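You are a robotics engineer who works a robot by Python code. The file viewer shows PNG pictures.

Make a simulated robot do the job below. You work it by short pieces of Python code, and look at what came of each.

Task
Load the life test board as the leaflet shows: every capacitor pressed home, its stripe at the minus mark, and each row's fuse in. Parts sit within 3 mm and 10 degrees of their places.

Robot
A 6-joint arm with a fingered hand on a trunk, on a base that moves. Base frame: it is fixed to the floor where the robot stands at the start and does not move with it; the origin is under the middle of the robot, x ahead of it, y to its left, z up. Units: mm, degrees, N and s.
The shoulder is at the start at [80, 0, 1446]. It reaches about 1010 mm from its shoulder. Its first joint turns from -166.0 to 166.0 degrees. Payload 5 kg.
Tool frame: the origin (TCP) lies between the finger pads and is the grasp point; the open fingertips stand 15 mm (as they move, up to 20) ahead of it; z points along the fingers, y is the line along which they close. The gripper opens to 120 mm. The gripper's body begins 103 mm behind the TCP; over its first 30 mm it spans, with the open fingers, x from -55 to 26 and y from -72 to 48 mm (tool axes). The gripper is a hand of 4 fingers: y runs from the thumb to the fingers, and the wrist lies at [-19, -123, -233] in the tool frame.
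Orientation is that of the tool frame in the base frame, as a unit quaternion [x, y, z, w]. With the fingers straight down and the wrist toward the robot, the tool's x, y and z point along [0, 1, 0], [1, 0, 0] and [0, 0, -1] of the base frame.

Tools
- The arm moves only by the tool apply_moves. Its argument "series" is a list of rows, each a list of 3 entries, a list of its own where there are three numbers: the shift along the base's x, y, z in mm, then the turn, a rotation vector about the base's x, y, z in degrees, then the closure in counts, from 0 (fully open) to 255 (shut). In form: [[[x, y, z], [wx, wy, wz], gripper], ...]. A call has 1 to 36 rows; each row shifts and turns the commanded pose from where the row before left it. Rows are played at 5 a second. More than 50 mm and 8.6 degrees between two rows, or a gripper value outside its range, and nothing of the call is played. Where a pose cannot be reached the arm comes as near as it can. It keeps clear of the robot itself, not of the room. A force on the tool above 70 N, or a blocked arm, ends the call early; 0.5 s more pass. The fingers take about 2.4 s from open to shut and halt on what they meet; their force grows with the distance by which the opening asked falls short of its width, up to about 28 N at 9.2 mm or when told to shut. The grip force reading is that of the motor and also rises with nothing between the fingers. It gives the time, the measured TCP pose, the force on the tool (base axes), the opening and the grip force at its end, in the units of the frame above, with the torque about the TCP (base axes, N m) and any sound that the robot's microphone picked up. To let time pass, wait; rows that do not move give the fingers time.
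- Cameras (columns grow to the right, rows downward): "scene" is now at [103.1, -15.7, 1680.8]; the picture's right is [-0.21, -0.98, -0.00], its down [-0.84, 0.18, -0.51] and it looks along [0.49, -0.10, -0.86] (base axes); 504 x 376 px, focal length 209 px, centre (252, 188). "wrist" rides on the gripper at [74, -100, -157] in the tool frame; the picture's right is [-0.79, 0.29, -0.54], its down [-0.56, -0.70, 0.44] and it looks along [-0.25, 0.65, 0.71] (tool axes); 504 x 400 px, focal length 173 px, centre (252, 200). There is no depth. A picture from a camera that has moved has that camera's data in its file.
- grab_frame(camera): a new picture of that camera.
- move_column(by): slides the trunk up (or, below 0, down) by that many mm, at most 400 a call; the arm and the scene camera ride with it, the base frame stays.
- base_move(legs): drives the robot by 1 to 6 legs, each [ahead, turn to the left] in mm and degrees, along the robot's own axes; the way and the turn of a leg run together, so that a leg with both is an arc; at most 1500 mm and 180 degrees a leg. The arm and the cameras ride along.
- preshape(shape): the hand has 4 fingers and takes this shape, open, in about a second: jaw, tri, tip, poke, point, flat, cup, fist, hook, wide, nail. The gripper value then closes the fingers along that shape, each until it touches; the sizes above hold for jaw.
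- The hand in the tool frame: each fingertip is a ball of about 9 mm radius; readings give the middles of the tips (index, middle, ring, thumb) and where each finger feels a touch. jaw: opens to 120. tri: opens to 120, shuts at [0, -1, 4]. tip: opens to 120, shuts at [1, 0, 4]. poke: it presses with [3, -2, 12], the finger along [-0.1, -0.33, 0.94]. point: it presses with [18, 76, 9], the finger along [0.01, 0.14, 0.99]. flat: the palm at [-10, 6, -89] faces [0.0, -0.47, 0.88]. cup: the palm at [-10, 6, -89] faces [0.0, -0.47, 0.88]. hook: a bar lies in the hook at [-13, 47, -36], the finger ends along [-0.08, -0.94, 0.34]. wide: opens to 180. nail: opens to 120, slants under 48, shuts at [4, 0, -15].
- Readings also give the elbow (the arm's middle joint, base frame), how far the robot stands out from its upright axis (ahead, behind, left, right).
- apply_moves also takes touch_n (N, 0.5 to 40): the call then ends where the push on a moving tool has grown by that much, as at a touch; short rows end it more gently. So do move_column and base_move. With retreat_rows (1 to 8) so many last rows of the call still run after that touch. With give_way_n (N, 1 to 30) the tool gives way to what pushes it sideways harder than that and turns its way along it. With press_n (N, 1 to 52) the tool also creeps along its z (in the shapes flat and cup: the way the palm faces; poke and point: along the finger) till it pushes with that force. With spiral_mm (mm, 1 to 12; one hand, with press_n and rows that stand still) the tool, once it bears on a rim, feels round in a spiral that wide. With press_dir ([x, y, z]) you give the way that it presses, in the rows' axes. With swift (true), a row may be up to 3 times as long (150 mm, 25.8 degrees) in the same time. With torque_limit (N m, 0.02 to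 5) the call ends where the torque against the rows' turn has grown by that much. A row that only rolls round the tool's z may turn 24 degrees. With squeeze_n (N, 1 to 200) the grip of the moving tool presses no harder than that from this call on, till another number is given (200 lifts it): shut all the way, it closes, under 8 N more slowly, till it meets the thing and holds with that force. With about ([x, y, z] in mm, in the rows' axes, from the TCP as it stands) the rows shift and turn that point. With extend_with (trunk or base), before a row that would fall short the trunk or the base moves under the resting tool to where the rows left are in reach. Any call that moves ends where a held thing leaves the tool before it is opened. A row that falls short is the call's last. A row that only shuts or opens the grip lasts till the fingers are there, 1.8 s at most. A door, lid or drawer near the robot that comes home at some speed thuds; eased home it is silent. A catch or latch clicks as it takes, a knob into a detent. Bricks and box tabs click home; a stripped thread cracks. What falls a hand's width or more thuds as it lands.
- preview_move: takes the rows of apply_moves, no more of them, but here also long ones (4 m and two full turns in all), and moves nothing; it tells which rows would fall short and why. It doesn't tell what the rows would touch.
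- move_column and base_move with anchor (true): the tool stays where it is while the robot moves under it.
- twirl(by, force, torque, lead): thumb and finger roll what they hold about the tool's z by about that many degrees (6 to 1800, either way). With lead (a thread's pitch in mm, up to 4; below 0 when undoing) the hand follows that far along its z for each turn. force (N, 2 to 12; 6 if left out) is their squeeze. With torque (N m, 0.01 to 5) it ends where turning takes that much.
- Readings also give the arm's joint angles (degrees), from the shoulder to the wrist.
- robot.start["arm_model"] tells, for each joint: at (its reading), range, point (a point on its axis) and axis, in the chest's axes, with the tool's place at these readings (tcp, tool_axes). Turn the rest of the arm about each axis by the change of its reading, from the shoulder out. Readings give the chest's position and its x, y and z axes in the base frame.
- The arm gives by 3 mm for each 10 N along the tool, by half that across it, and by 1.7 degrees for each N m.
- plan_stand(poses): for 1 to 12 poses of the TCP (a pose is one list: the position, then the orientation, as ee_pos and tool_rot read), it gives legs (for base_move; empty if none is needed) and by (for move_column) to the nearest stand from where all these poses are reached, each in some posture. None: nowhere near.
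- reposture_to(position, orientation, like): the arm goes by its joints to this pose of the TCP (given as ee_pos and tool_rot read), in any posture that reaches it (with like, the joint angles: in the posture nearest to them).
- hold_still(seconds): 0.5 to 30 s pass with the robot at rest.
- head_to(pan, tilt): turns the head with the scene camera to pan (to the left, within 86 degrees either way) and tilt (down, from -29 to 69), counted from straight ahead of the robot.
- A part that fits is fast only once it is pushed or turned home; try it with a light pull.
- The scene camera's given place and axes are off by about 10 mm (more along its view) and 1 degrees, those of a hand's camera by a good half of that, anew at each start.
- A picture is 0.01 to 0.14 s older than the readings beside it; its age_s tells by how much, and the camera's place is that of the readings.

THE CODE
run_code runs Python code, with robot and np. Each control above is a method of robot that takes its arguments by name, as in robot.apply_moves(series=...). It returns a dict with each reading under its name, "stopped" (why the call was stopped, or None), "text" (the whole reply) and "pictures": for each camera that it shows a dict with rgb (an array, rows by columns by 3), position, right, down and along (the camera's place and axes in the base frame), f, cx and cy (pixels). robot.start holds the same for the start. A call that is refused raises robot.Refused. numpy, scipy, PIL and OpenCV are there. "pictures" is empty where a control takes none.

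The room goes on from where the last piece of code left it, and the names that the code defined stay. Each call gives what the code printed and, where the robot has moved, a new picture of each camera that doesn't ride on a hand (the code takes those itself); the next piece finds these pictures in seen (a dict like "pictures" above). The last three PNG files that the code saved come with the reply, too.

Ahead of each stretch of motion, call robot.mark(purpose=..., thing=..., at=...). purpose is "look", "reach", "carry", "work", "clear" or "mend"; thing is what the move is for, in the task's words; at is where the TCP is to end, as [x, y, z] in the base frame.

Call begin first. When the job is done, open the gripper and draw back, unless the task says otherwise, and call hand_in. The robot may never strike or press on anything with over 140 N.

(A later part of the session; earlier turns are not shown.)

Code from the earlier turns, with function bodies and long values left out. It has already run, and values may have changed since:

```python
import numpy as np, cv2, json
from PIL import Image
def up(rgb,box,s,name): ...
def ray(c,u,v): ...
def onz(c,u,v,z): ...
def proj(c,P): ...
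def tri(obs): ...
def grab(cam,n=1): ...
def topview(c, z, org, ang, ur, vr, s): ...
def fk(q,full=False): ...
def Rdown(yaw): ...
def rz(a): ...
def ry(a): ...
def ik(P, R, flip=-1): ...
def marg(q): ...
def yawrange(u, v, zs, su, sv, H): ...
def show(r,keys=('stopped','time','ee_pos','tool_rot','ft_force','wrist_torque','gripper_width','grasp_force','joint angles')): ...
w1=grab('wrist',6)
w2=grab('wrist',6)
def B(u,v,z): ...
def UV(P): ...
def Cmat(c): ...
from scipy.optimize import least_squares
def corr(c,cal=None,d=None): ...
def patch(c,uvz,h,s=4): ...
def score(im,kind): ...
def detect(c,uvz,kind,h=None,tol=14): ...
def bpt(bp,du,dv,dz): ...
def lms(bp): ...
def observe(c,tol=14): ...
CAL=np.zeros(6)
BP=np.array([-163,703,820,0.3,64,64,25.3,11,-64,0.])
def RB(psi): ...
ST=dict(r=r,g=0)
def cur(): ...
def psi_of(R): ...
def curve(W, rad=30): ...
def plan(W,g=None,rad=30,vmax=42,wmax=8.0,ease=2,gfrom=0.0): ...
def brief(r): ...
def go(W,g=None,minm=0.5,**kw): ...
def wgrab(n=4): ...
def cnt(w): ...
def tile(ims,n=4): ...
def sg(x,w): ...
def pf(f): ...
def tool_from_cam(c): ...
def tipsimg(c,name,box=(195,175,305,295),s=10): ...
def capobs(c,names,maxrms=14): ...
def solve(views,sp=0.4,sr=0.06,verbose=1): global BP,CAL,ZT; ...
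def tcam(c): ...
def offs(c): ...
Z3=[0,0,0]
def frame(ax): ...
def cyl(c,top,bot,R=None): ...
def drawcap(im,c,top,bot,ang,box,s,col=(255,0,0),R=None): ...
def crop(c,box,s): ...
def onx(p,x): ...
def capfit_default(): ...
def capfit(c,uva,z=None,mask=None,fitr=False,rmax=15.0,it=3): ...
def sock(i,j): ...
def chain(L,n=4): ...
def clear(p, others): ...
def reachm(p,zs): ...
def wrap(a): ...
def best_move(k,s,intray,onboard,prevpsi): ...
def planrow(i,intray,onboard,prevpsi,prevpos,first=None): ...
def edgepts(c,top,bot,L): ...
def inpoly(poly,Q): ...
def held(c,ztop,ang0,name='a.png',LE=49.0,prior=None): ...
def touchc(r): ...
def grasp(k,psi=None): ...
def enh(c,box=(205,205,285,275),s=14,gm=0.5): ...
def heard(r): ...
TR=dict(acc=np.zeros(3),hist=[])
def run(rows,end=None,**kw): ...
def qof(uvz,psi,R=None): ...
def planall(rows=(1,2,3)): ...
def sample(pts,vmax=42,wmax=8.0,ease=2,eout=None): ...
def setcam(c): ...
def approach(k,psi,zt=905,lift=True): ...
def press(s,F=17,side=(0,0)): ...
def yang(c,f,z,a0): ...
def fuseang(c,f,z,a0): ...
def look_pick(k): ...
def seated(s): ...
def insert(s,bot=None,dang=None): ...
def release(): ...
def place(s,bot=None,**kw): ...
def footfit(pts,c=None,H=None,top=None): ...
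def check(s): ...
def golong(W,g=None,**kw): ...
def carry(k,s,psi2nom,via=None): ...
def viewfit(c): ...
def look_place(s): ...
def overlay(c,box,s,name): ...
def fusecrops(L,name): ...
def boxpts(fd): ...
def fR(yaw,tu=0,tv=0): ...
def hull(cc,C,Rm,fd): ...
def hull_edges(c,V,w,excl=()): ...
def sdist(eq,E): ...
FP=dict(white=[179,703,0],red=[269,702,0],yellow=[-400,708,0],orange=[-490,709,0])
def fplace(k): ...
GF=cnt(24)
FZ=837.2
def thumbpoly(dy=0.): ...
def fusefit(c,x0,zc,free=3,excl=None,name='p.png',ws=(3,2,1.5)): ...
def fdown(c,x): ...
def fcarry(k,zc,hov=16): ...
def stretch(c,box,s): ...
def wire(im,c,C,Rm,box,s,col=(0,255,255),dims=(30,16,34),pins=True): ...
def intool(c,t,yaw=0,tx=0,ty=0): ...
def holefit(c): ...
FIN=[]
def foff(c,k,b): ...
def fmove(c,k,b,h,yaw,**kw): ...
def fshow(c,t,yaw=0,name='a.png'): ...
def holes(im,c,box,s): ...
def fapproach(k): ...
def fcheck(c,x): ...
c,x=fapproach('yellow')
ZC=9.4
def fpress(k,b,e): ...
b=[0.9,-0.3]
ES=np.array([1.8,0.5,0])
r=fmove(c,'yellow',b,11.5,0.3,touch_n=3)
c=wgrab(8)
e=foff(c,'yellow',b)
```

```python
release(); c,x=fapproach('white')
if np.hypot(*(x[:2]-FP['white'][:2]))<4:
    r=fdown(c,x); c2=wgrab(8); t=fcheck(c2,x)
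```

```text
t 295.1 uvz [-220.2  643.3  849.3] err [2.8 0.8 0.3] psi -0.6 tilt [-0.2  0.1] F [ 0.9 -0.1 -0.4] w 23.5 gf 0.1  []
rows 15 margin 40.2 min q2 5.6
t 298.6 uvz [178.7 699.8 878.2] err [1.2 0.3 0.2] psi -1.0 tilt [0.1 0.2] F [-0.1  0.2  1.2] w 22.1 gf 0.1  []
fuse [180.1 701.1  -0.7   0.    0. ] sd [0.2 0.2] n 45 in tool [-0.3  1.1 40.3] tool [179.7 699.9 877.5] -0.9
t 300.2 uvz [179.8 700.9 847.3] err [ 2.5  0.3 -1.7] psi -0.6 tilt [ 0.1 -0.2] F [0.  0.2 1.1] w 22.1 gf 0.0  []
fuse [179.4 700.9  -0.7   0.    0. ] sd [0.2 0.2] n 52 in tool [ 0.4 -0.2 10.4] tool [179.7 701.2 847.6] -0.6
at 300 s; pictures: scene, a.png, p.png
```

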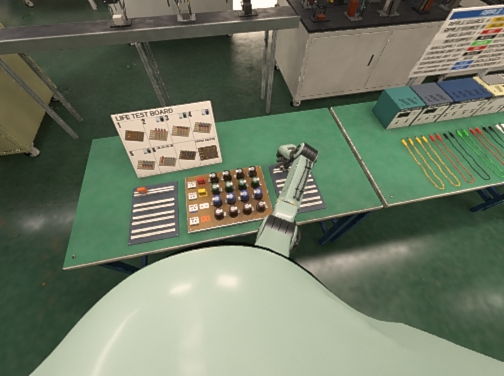

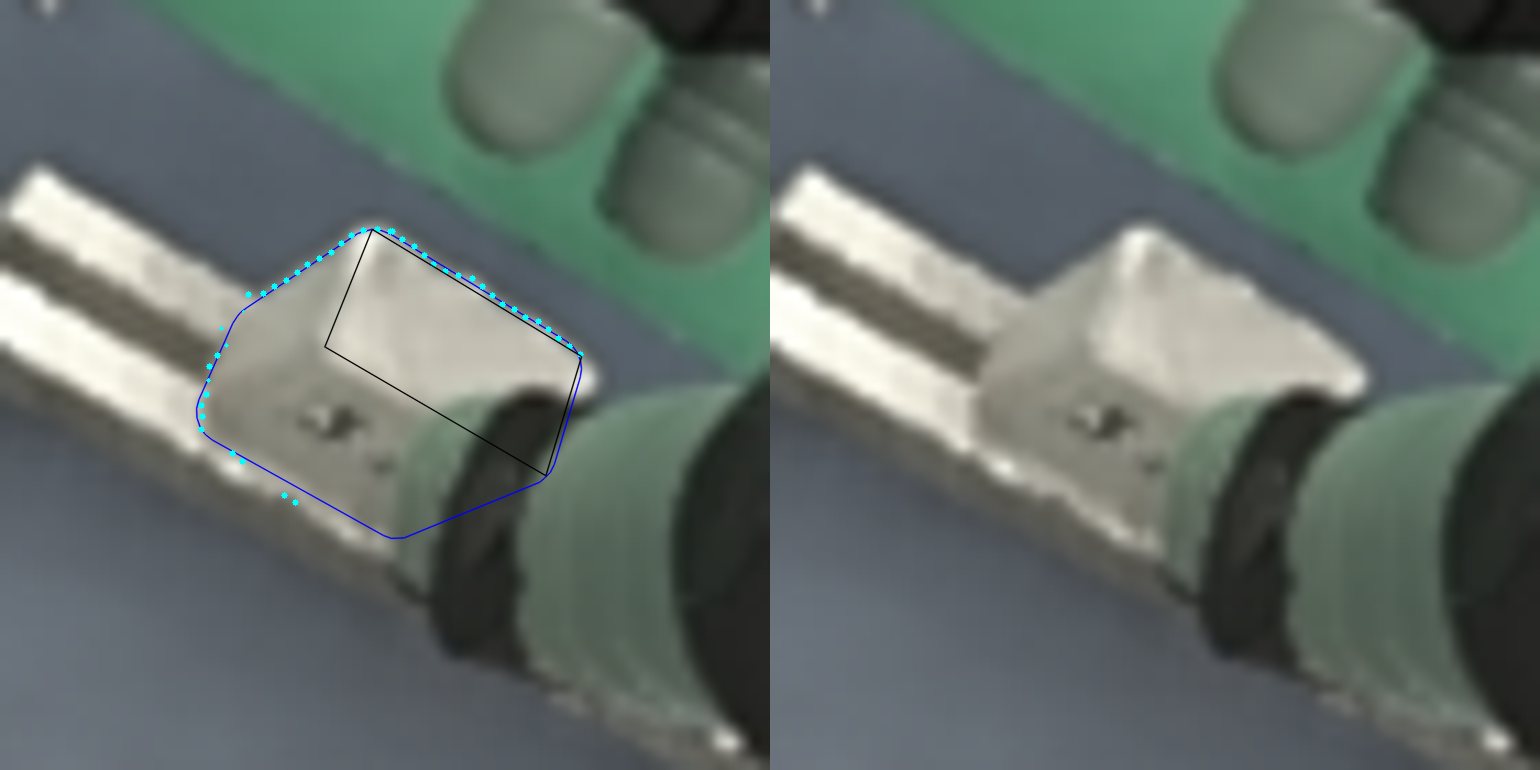

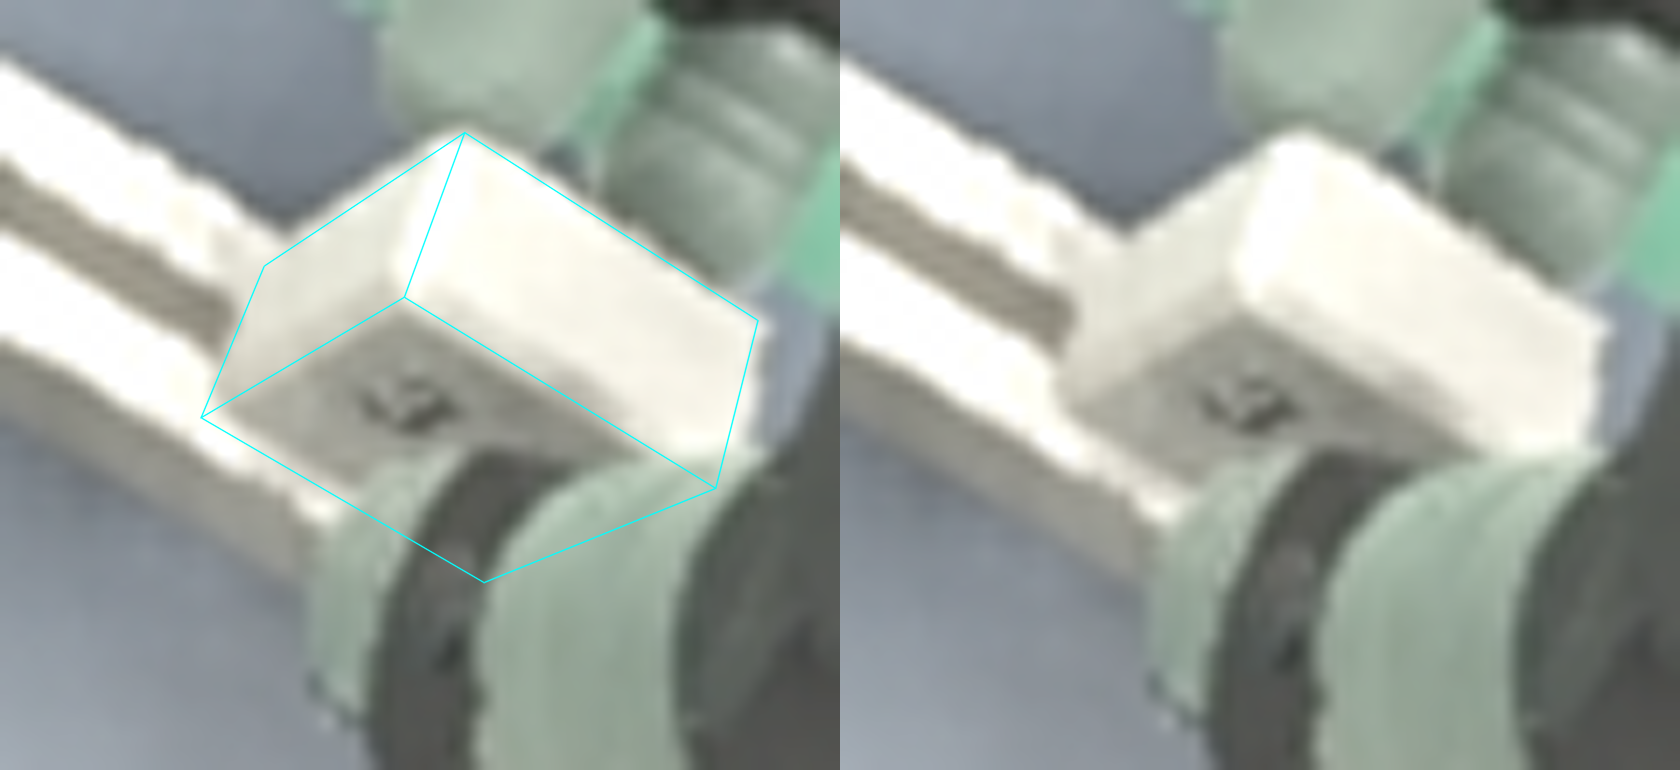

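```python
ZC=10.3
r=run([[Z3,Z3,255]],ST['cmd'],squeeze_n=22); print(r['touch'],r['fingertips'])
assert all(r['touch'][i] for i in (0,1,3)) and r['gripper_width']>4
c=fcarry('white',ZC,hov=17); holefit(c); b=[0.2,-0.5]; foff(c,'white',b); fshow(c,[*b,ZC],0)
```

```text
t 301.5 uvz [179.6 700.6 847.2] err [ 2.3  0.  -1.8] psi -0.6 tilt [ 0.1 -0.2] F [-0.4  0.3 -0.1] w 10.5 gf 21.7  []
[[10.5, 7.2, 4.6], [-12.0, 9.3, 4.1], None, [-0.7, -8.5, 2.7]] [[11.9, 14.4, 5.2], [-11.0, 15.4, 4.2], [-33.3, -6.9, -71.9], [0.2, -13.8, 3.4]]
rows 17 margin 31.3 min q2 -2.9
t 305.3 uvz [-223.9  578.1  867.9] err [ 0.4 -1.3 -0.9] psi -0.6 tilt [ 0.1 -0.2] F [ 0.2 -0.2 -0.3] w 9.9 gf 21.9  []
lm 1 None [0. 0. 0. 0. 0. 0.] [[11.6, 8.1, 4.4], [-11.6, 8.5, 4.1], None, [0.2, -8.2, 4.0]] [[11.9, 14.4, 5.2], [-12.2, 16.1, 4.8], [-33.2, -4.9, -77.5], [-1.5, -13.9, 3.6]]
  hole orange -9.5 0.9 -0.7
  hole orange 9.5 1.0 -0.7
foot minus place [-2.3 -2.3 16. ] psi -0.6
at 305 s; pictures: scene, a.png
```

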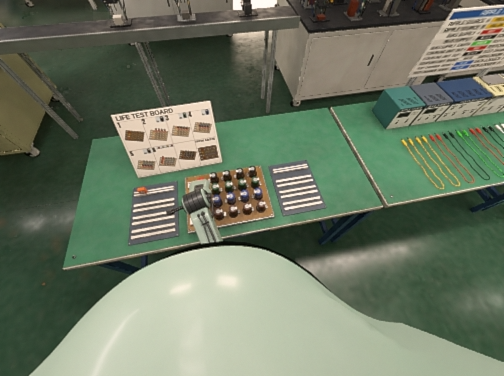

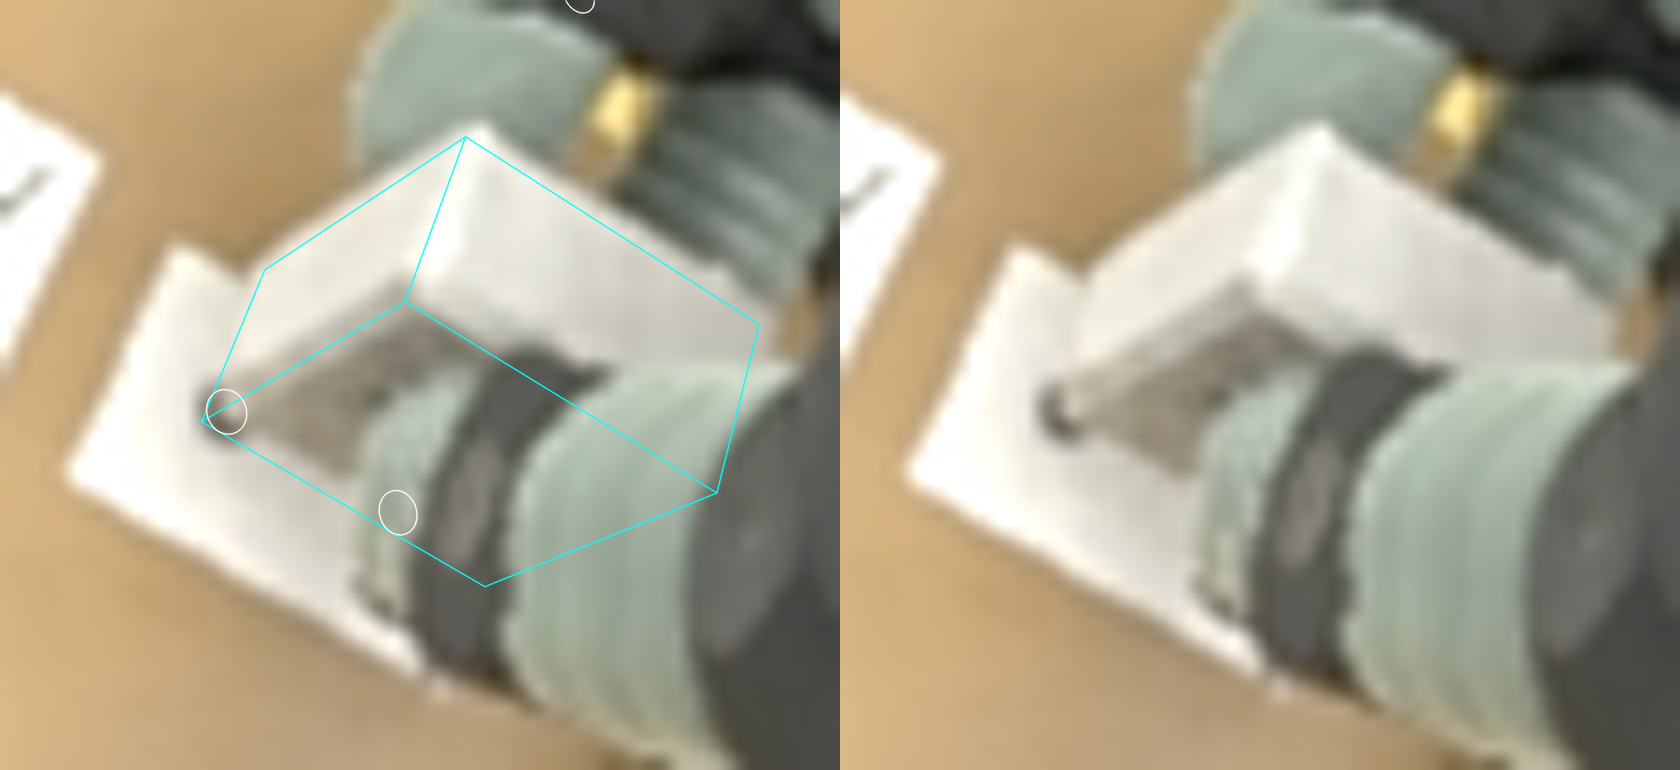

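```python
b=[-0.5,0.1]; ES=np.array([1.7,0.0,0])
r=fmove(c,'white',b,11.5,1.5,touch_n=3); c=wgrab(8); holefit(c); e=foff(c,'white',b)
if np.hypot(*e[:2])<1.8 and not r['stopped']: print(fpress('white',b,e))
else: fshow(c,[*b,ZC],0)
```

```text
t 306.5 uvz [-220.9  581.4  865.3] err [2.6 1.3 1. ] psi -2.1 tilt [0.1 0.2] F [-0.2 -0.4  0.7] w 8.4 gf 21.5  []
  hole white -9.5 1.2 0.3
  hole orange -9.5 1.3 0.8
  hole orange 9.5 1.3 0.9
foot minus place [ 0.5  0.9 12.7] psi -2.0
t 309.2 uvz [-222.9  580.   850.6] err [0.9 0.5 0. ] psi -2.0 tilt [-0.2  0.3] F [0.8 0.1 3. ] w 9.5 gf 21.8 stopped in row 11: the force on the tool changed by as much  ['heard: snap']
  hole orange -9.5 -0.1 0.4
  hole orange 9.5 -0.1 0.5
foot minus place [-0.3 -0.3 -1. ] psi -2.1
True
at 309 s; pictures: scene, a.png
```

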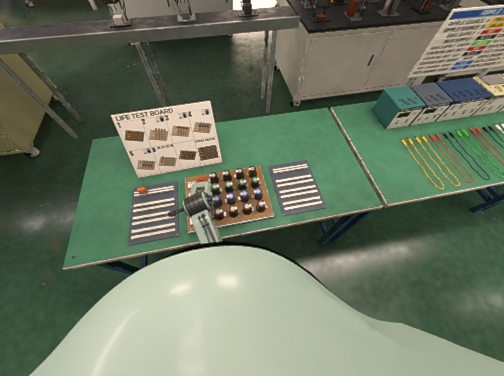

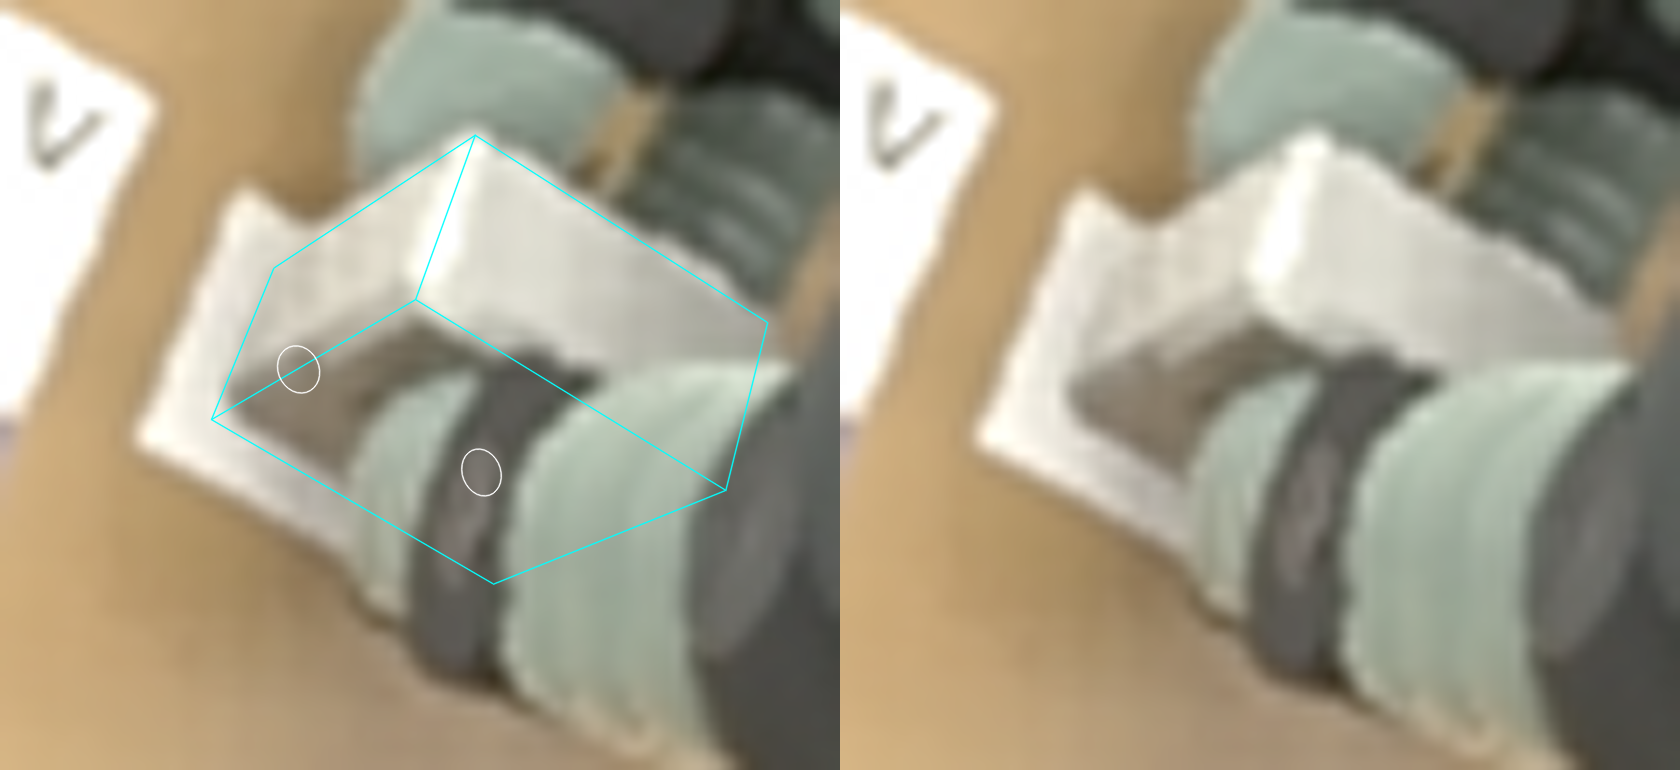

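```python
release(); c,x=fapproach('orange')
if np.hypot(*(x[:2]-FP['orange'][:2]))<4:
    r=fdown(c,x); c2=wgrab(8); t=fcheck(c2,x)
```

```text
t 310.6 uvz [-222.5  579.2  850.3] err [ 1.4 -0.3 -0.3] psi -2.0 tilt [-0.1  0.2] F [ 0.3 -0.3 -0.3] w 23.3 gf 0.1  []
rows 12 margin 35.3 min q2 -3.1
t 313.3 uvz [-491.6  708.5  877.8] err [ 0.  -0.9 -0.2] psi -0.6 tilt [ 0.3 -0.2] F [-0.7 -0.1  0. ] w 23.5 gf 0.0  []
fuse [-491.9  708.4   -0.7    0.     0. ] sd [0.3 0.2] n 45 in tool [-0.4 -0.8 40. ] tool [-492.4  709.5  877.2] -0.7
t 314.9 uvz [-490.4  709.   848.1] err [ 2.   1.2 -1.2] psi -0.6 tilt [-0.1  0.2] F [0.2 0.4 0. ] w 23.5 gf 0.0  []
fuse [-491.9  707.7   -0.7    0.     0. ] sd [0.2 0.2] n 58 in tool [ 0.5 -1.   9.2] tool [-491.3  708.7  846.4] -0.8
at 315 s; pictures: scene, a.png, p.png
```

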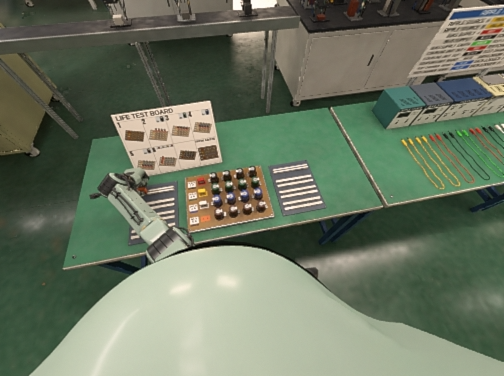

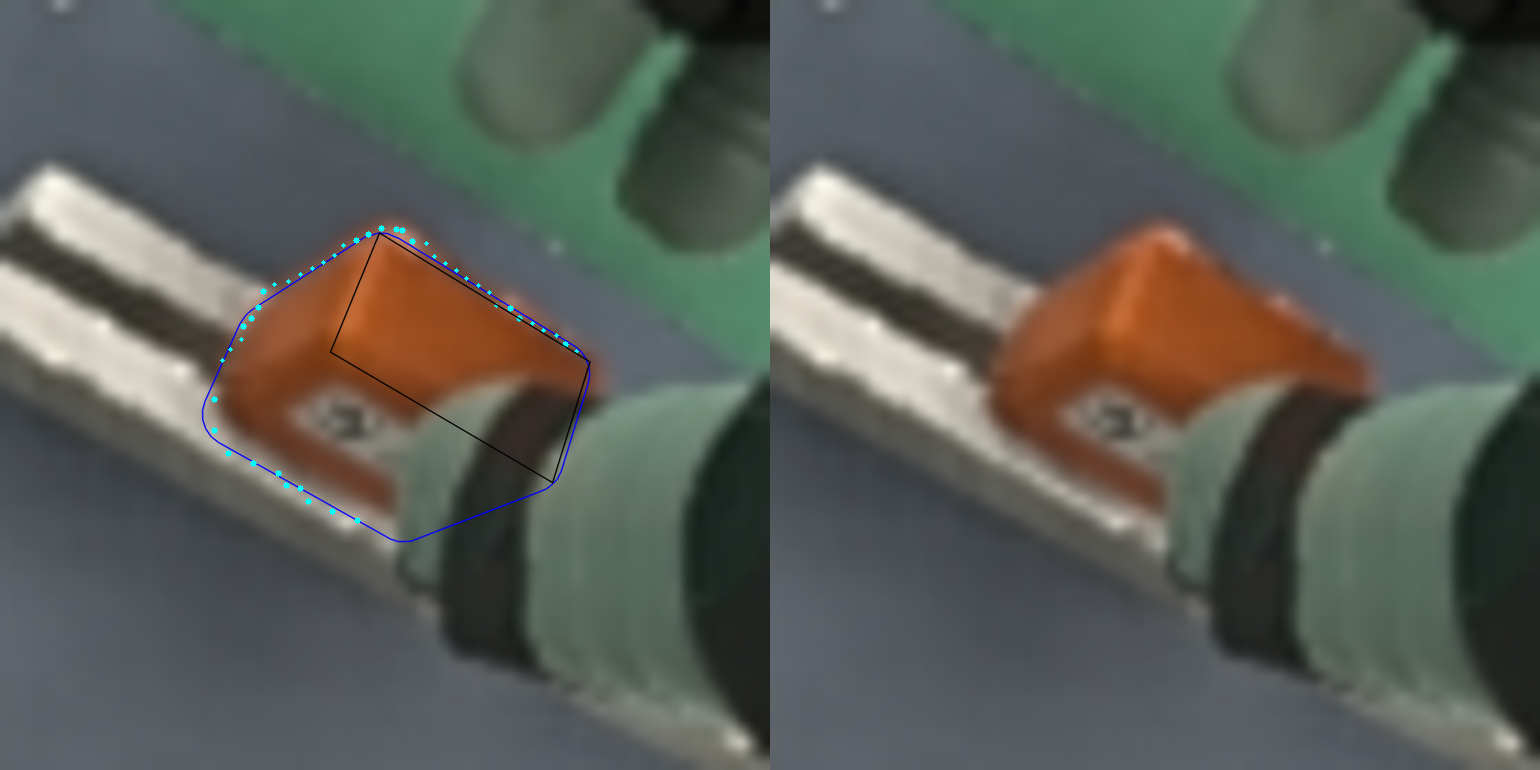

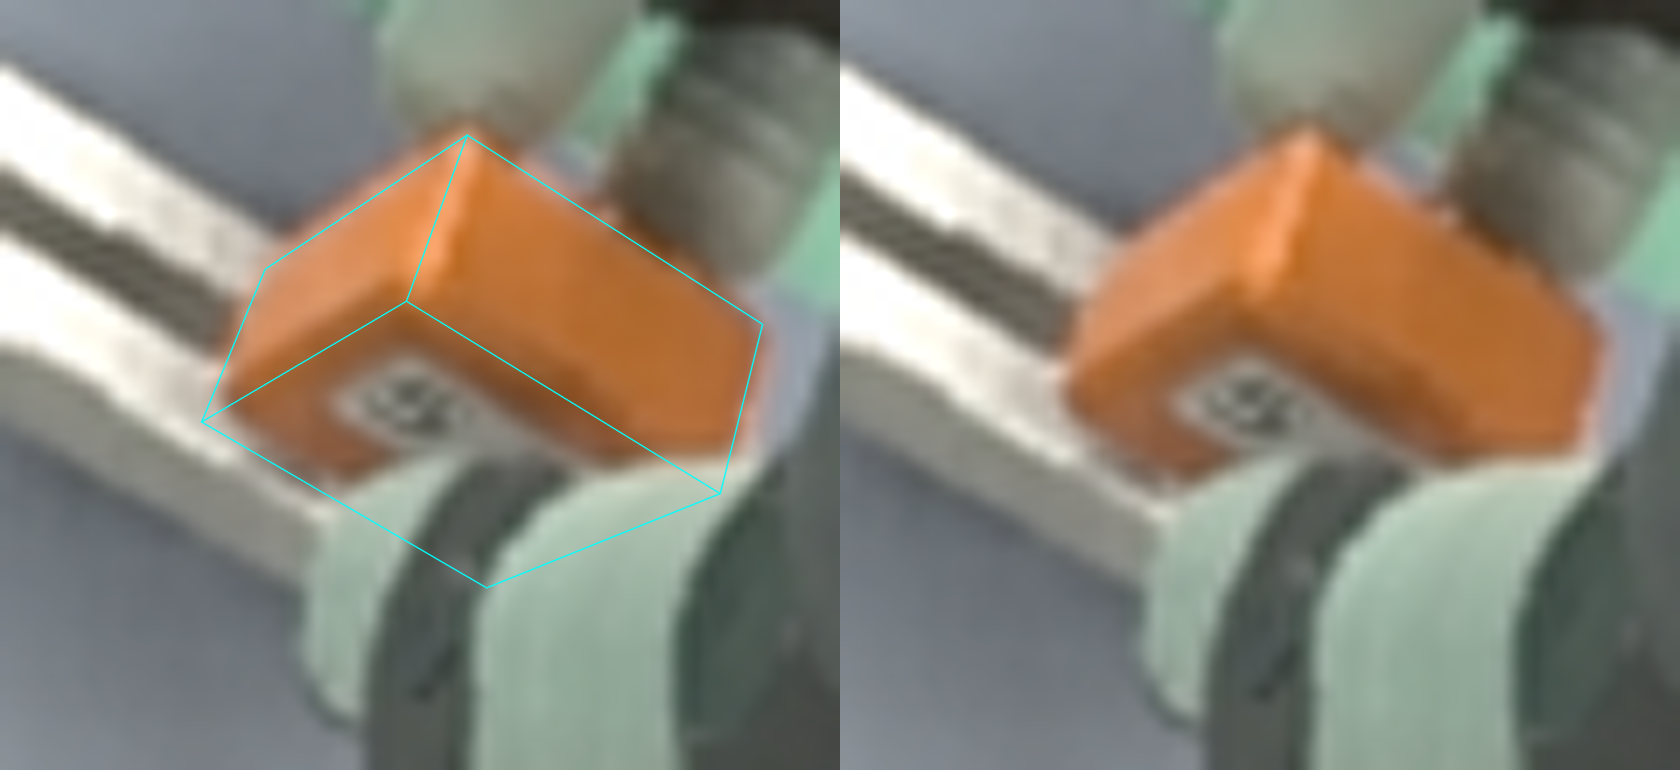

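```python
LB=[]
for cc_ in (w1,w2,ST['c']):
    for i in (2,3):
        p=bpt(BP,-109,-i*BP[5],0.3); d=detect(corr(cc_),p,'white',h=27,tol=8)
        if d is not None: X=UV(onz(corr(cc_),*d[0],p[2])); print(i,(X-p).round(2),round(d[1])); LB.append((X-p)[:2])
LB=np.mean(LB,0); print(LB)
ZC=9.4
r=run([[Z3,Z3,255]],ST['cmd'],squeeze_n=22); print(r['touch'],r['fingertips'])
assert all(r['touch'][i] for i in (0,1,3)) and r['gripper_width']>4
c=fcarry('orange',ZC,hov=18)
def holefit(c):
    c['d']=np.zeros(6); cc=corr(c); X=[];Y=[]
    for i in (2,3):
        p=bpt(BP,-109,-i*BP[5],0.3)+[*LB,0]; d=detect(cc,p,'white',h=27,tol=6)
        if d is not None: X.append(B(*p));Y.append(d[0]); print('  label',i,(UV(onz(cc,*d[0],p[2]))-p).round(1),round(d[1]))
    if X:
        X=np.array(X);Y=np.array(Y); s=least_squares(lambda d: np.concatenate([((proj(corr(c,CAL,d),X)-Y)*5).ravel(),d/np.array([.8]*3+[.07]*3)]),np.zeros(6),loss='soft_l1',f_scale=2); c['d']=s.x
    return len(X)
holefit(c); b=[0.2,-0.5]; foff(c,'orange',b); fshow(c,[*b,ZC],0)
```

```text
2 [-1.09 -0.05  0.  ] 1160
3 [-1.16  0.02  0.  ] 1149
2 [-1.25 -0.25  0.  ] 1172
3 [-1.45 -0.16  0.  ] 1159
2 [-1.31 -0.4   0.  ] 1092
3 [-1.18 -0.12  0.  ] 1098
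[-1.23847166 -0.16086864]
t 316.4 uvz [-490.3  708.7  848.1] err [ 2.1  0.9 -1.2] psi -0.6 tilt [-0.2  0.3] F [-0.1  1.   0.7] w 10.4 gf 22.4  []
[[11.1, 7.2, 5.6], [-11.7, 8.5, 3.2], None, [-0.2, -7.8, 3.2]] [[10.8, 12.5, 5.2], [-12.1, 15.0, 4.1], [-33.2, -8.8, -73.2], [-0.3, -14.7, 3.3]]
rows 14 margin 25.4 min q2 -11.4
t 319.6 uvz [-220.8  517.3  867.5] err [ 2.   0.  -1.7] psi -0.6 tilt [-0.2  0.3] F [-0.2  0.7 -0.2] w 10.3 gf 22.1  []
lm 0 None [0. 0. 0. 0. 0. 0.] [[11.1, 6.9, 4.0], [-12.0, 8.4, 4.1], None, [-0.1, -7.7, 3.1]] [[10.8, 12.5, 5.2], [-12.1, 15.0, 4.1], [-33.0, -5.3, -77.6], [-0.3, -14.7, 3.3]]
  label 2 [0.3 2.  0. ] 1120
  label 3 [0.  1.7 0. ] 1091
foot minus place [ 0.9 -1.3 16.9] psi -0.8
at 320 s; pictures: scene, a.png
```

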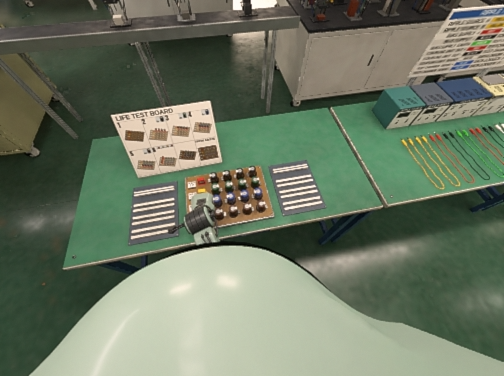

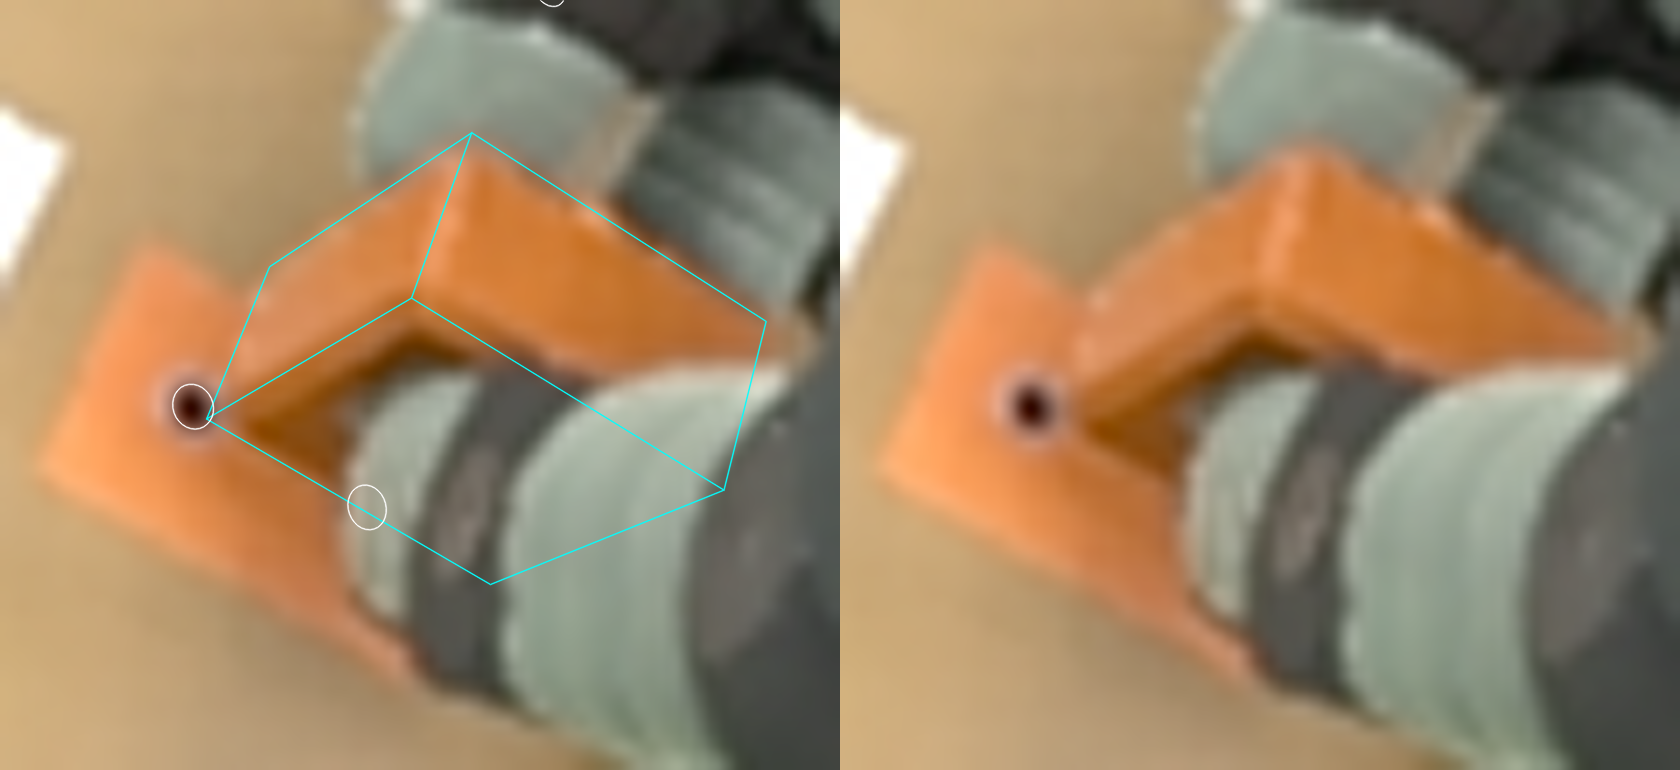

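```python
def fpress(k,b,e):
    robot.mark(purpose='work',thing=k+' fuse',at=B(*ST['T']).round().tolist())
    r=run([[B(-0.7*e[0],-0.7*e[1],-0.7).round(3).tolist(),Z3,255]]+[[[0,0,-2.5],Z3,255]]*14,touch_n=16)
    c=wgrab(8); holefit(c); e=foff(c,k,b); fshow(c,[*b,ZC],4); ok=bool(heard(r)) and 'snap' in heard(r)[0] and abs(e[2])<3
    if ok: FIN.append(k)
    return ok
b=[-0.7,-0.8]; ES=np.array([1.8,0.3,0])
r=fmove(c,'orange',b,11.5,4,touch_n=3); c=wgrab(8); holefit(c); e=foff(c,'orange',b)
if np.hypot(*e[:2])<1.8 and not r['stopped']: print(fpress('orange',b,e))
else: fshow(c,[*b,ZC],4)
```

```text
t 320.9 uvz [-223.4  519.3  863.4] err [ 1.   0.4 -0.4] psi -4.8 tilt [0.2 0.3] F [ 0.2 -0.4  0.1] w 10.3 gf 21.7  []
  label 2 [-0.8  0.5  0. ] 1128
  label 3 [-1.1  0.3  0. ] 1093
foot minus place [-0.1 -0.2 11.9] psi -4.9
t 323.3 uvz [-222.8  519.5  852.1] err [1.6 0.5 0. ] psi -4.6 tilt [-0.   0.3] F [-0.4 -1.2  3.1] w 10.1 gf 21.9 stopped in row 10: the force on the tool changed by as much  ['heard: snap']
  label 2 [0.8 0.6 0. ] 1129
  label 3 [0.6 0.3 0. ] 1099
foot minus place [-0.6 -0.3  1.1] psi -4.6
True
at 323 s; pictures: scene, a.png
```

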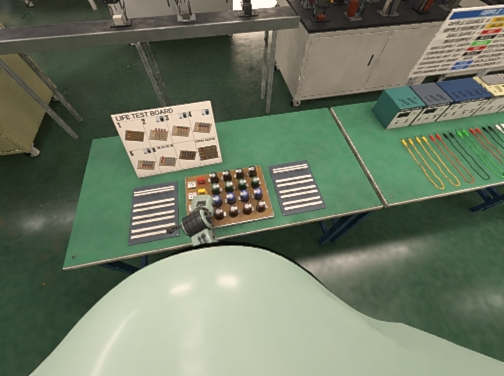

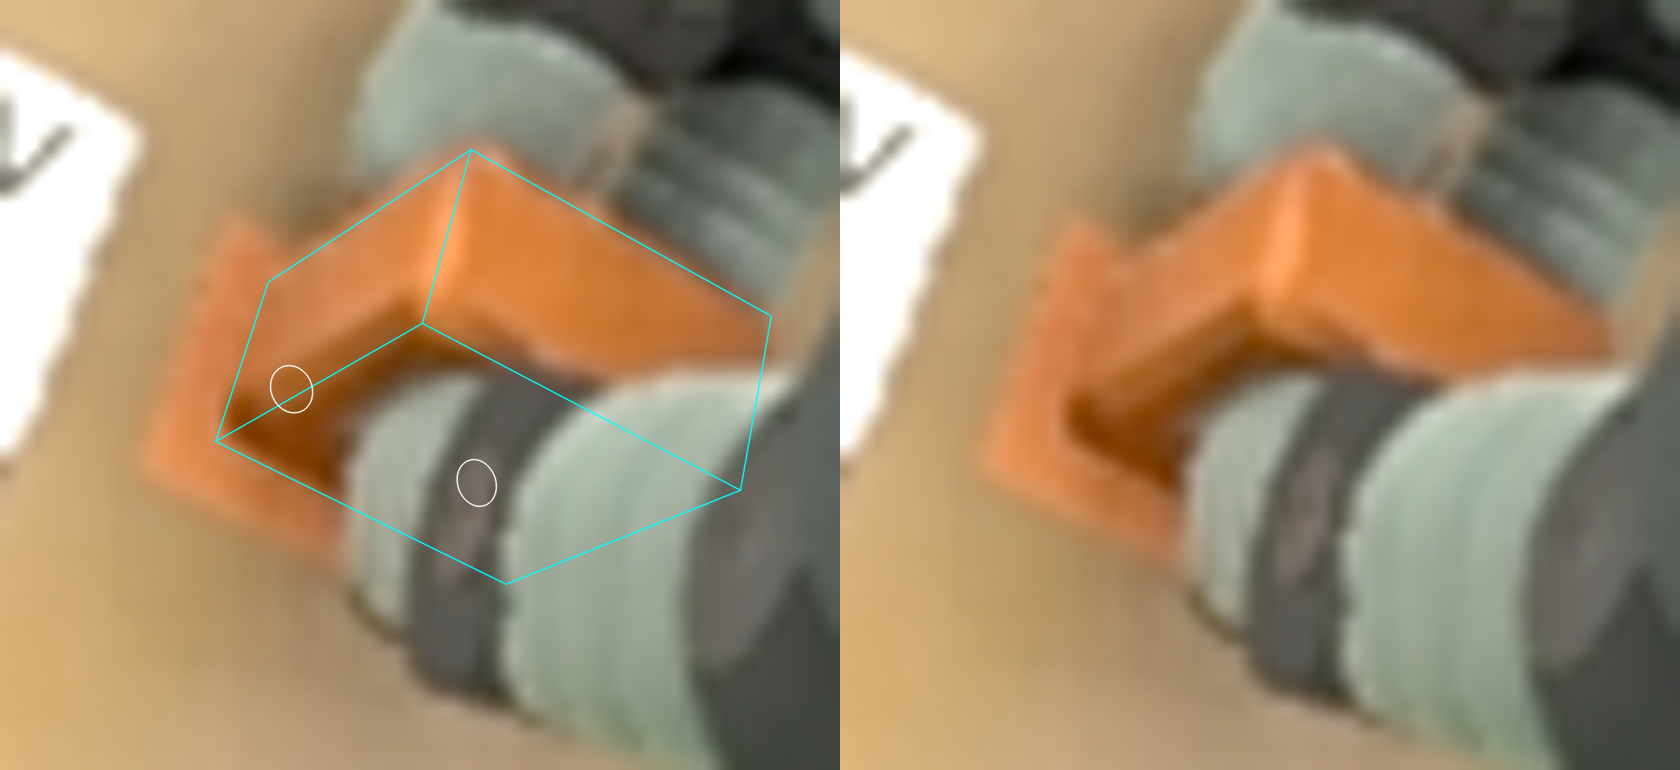

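```python
release(); ST['cmd']=(TR['acc']+B(*ES),cur()[1]); p=UV(ST['cmd'][0]); p0=psi_of(cur()[1])
robot.mark(purpose='clear',thing='life test board',at=B(230,560,1010).round().tolist())
r=golong([[p[0],p[1],925,p0],[40,650,990,28]],0,rad=22,gfrom=0.45); e1=wgrab(8)
r=golong([[230,560,1010,15]],0); e2=wgrab(8); sE=grab('scene',8)
up(e1['rgb'],(0,0,504,400),3,'a.png'); up(e2['rgb'],(0,0,300,260),5,'b.png'); up(sE['rgb'],(100,90,340,260),6,'c.png')
```

```text
t 324.7 uvz [-223.3  520.2  850.4] err [ 1.1  1.2 -1.7] psi -4.6 tilt [-0.1 -0.1] F [-0.  -0.9  0.4] w 25.2 gf 0.1  []
rows 13 margin 19.2 min q2 -11.2
t 327.7 uvz [ 39.2 651.2 990.1] err [1.  1.5 0.1] psi 27.7 tilt [-0.1  0.1] F [0.1 0.6 1.1] w 117.9 gf 0.1  []
rows 9 margin 14.4 min q2 21.6
t 329.7 uvz [ 230.5  559.4 1010.2] err [ 2.3 -0.3  0.2] psi 15.0 tilt [-0.   0.2] F [-1.4  0.5  0.4] w 117.9 gf 0.1  []
at 330 s; pictures: scene, a.png, b.png, c.png
```

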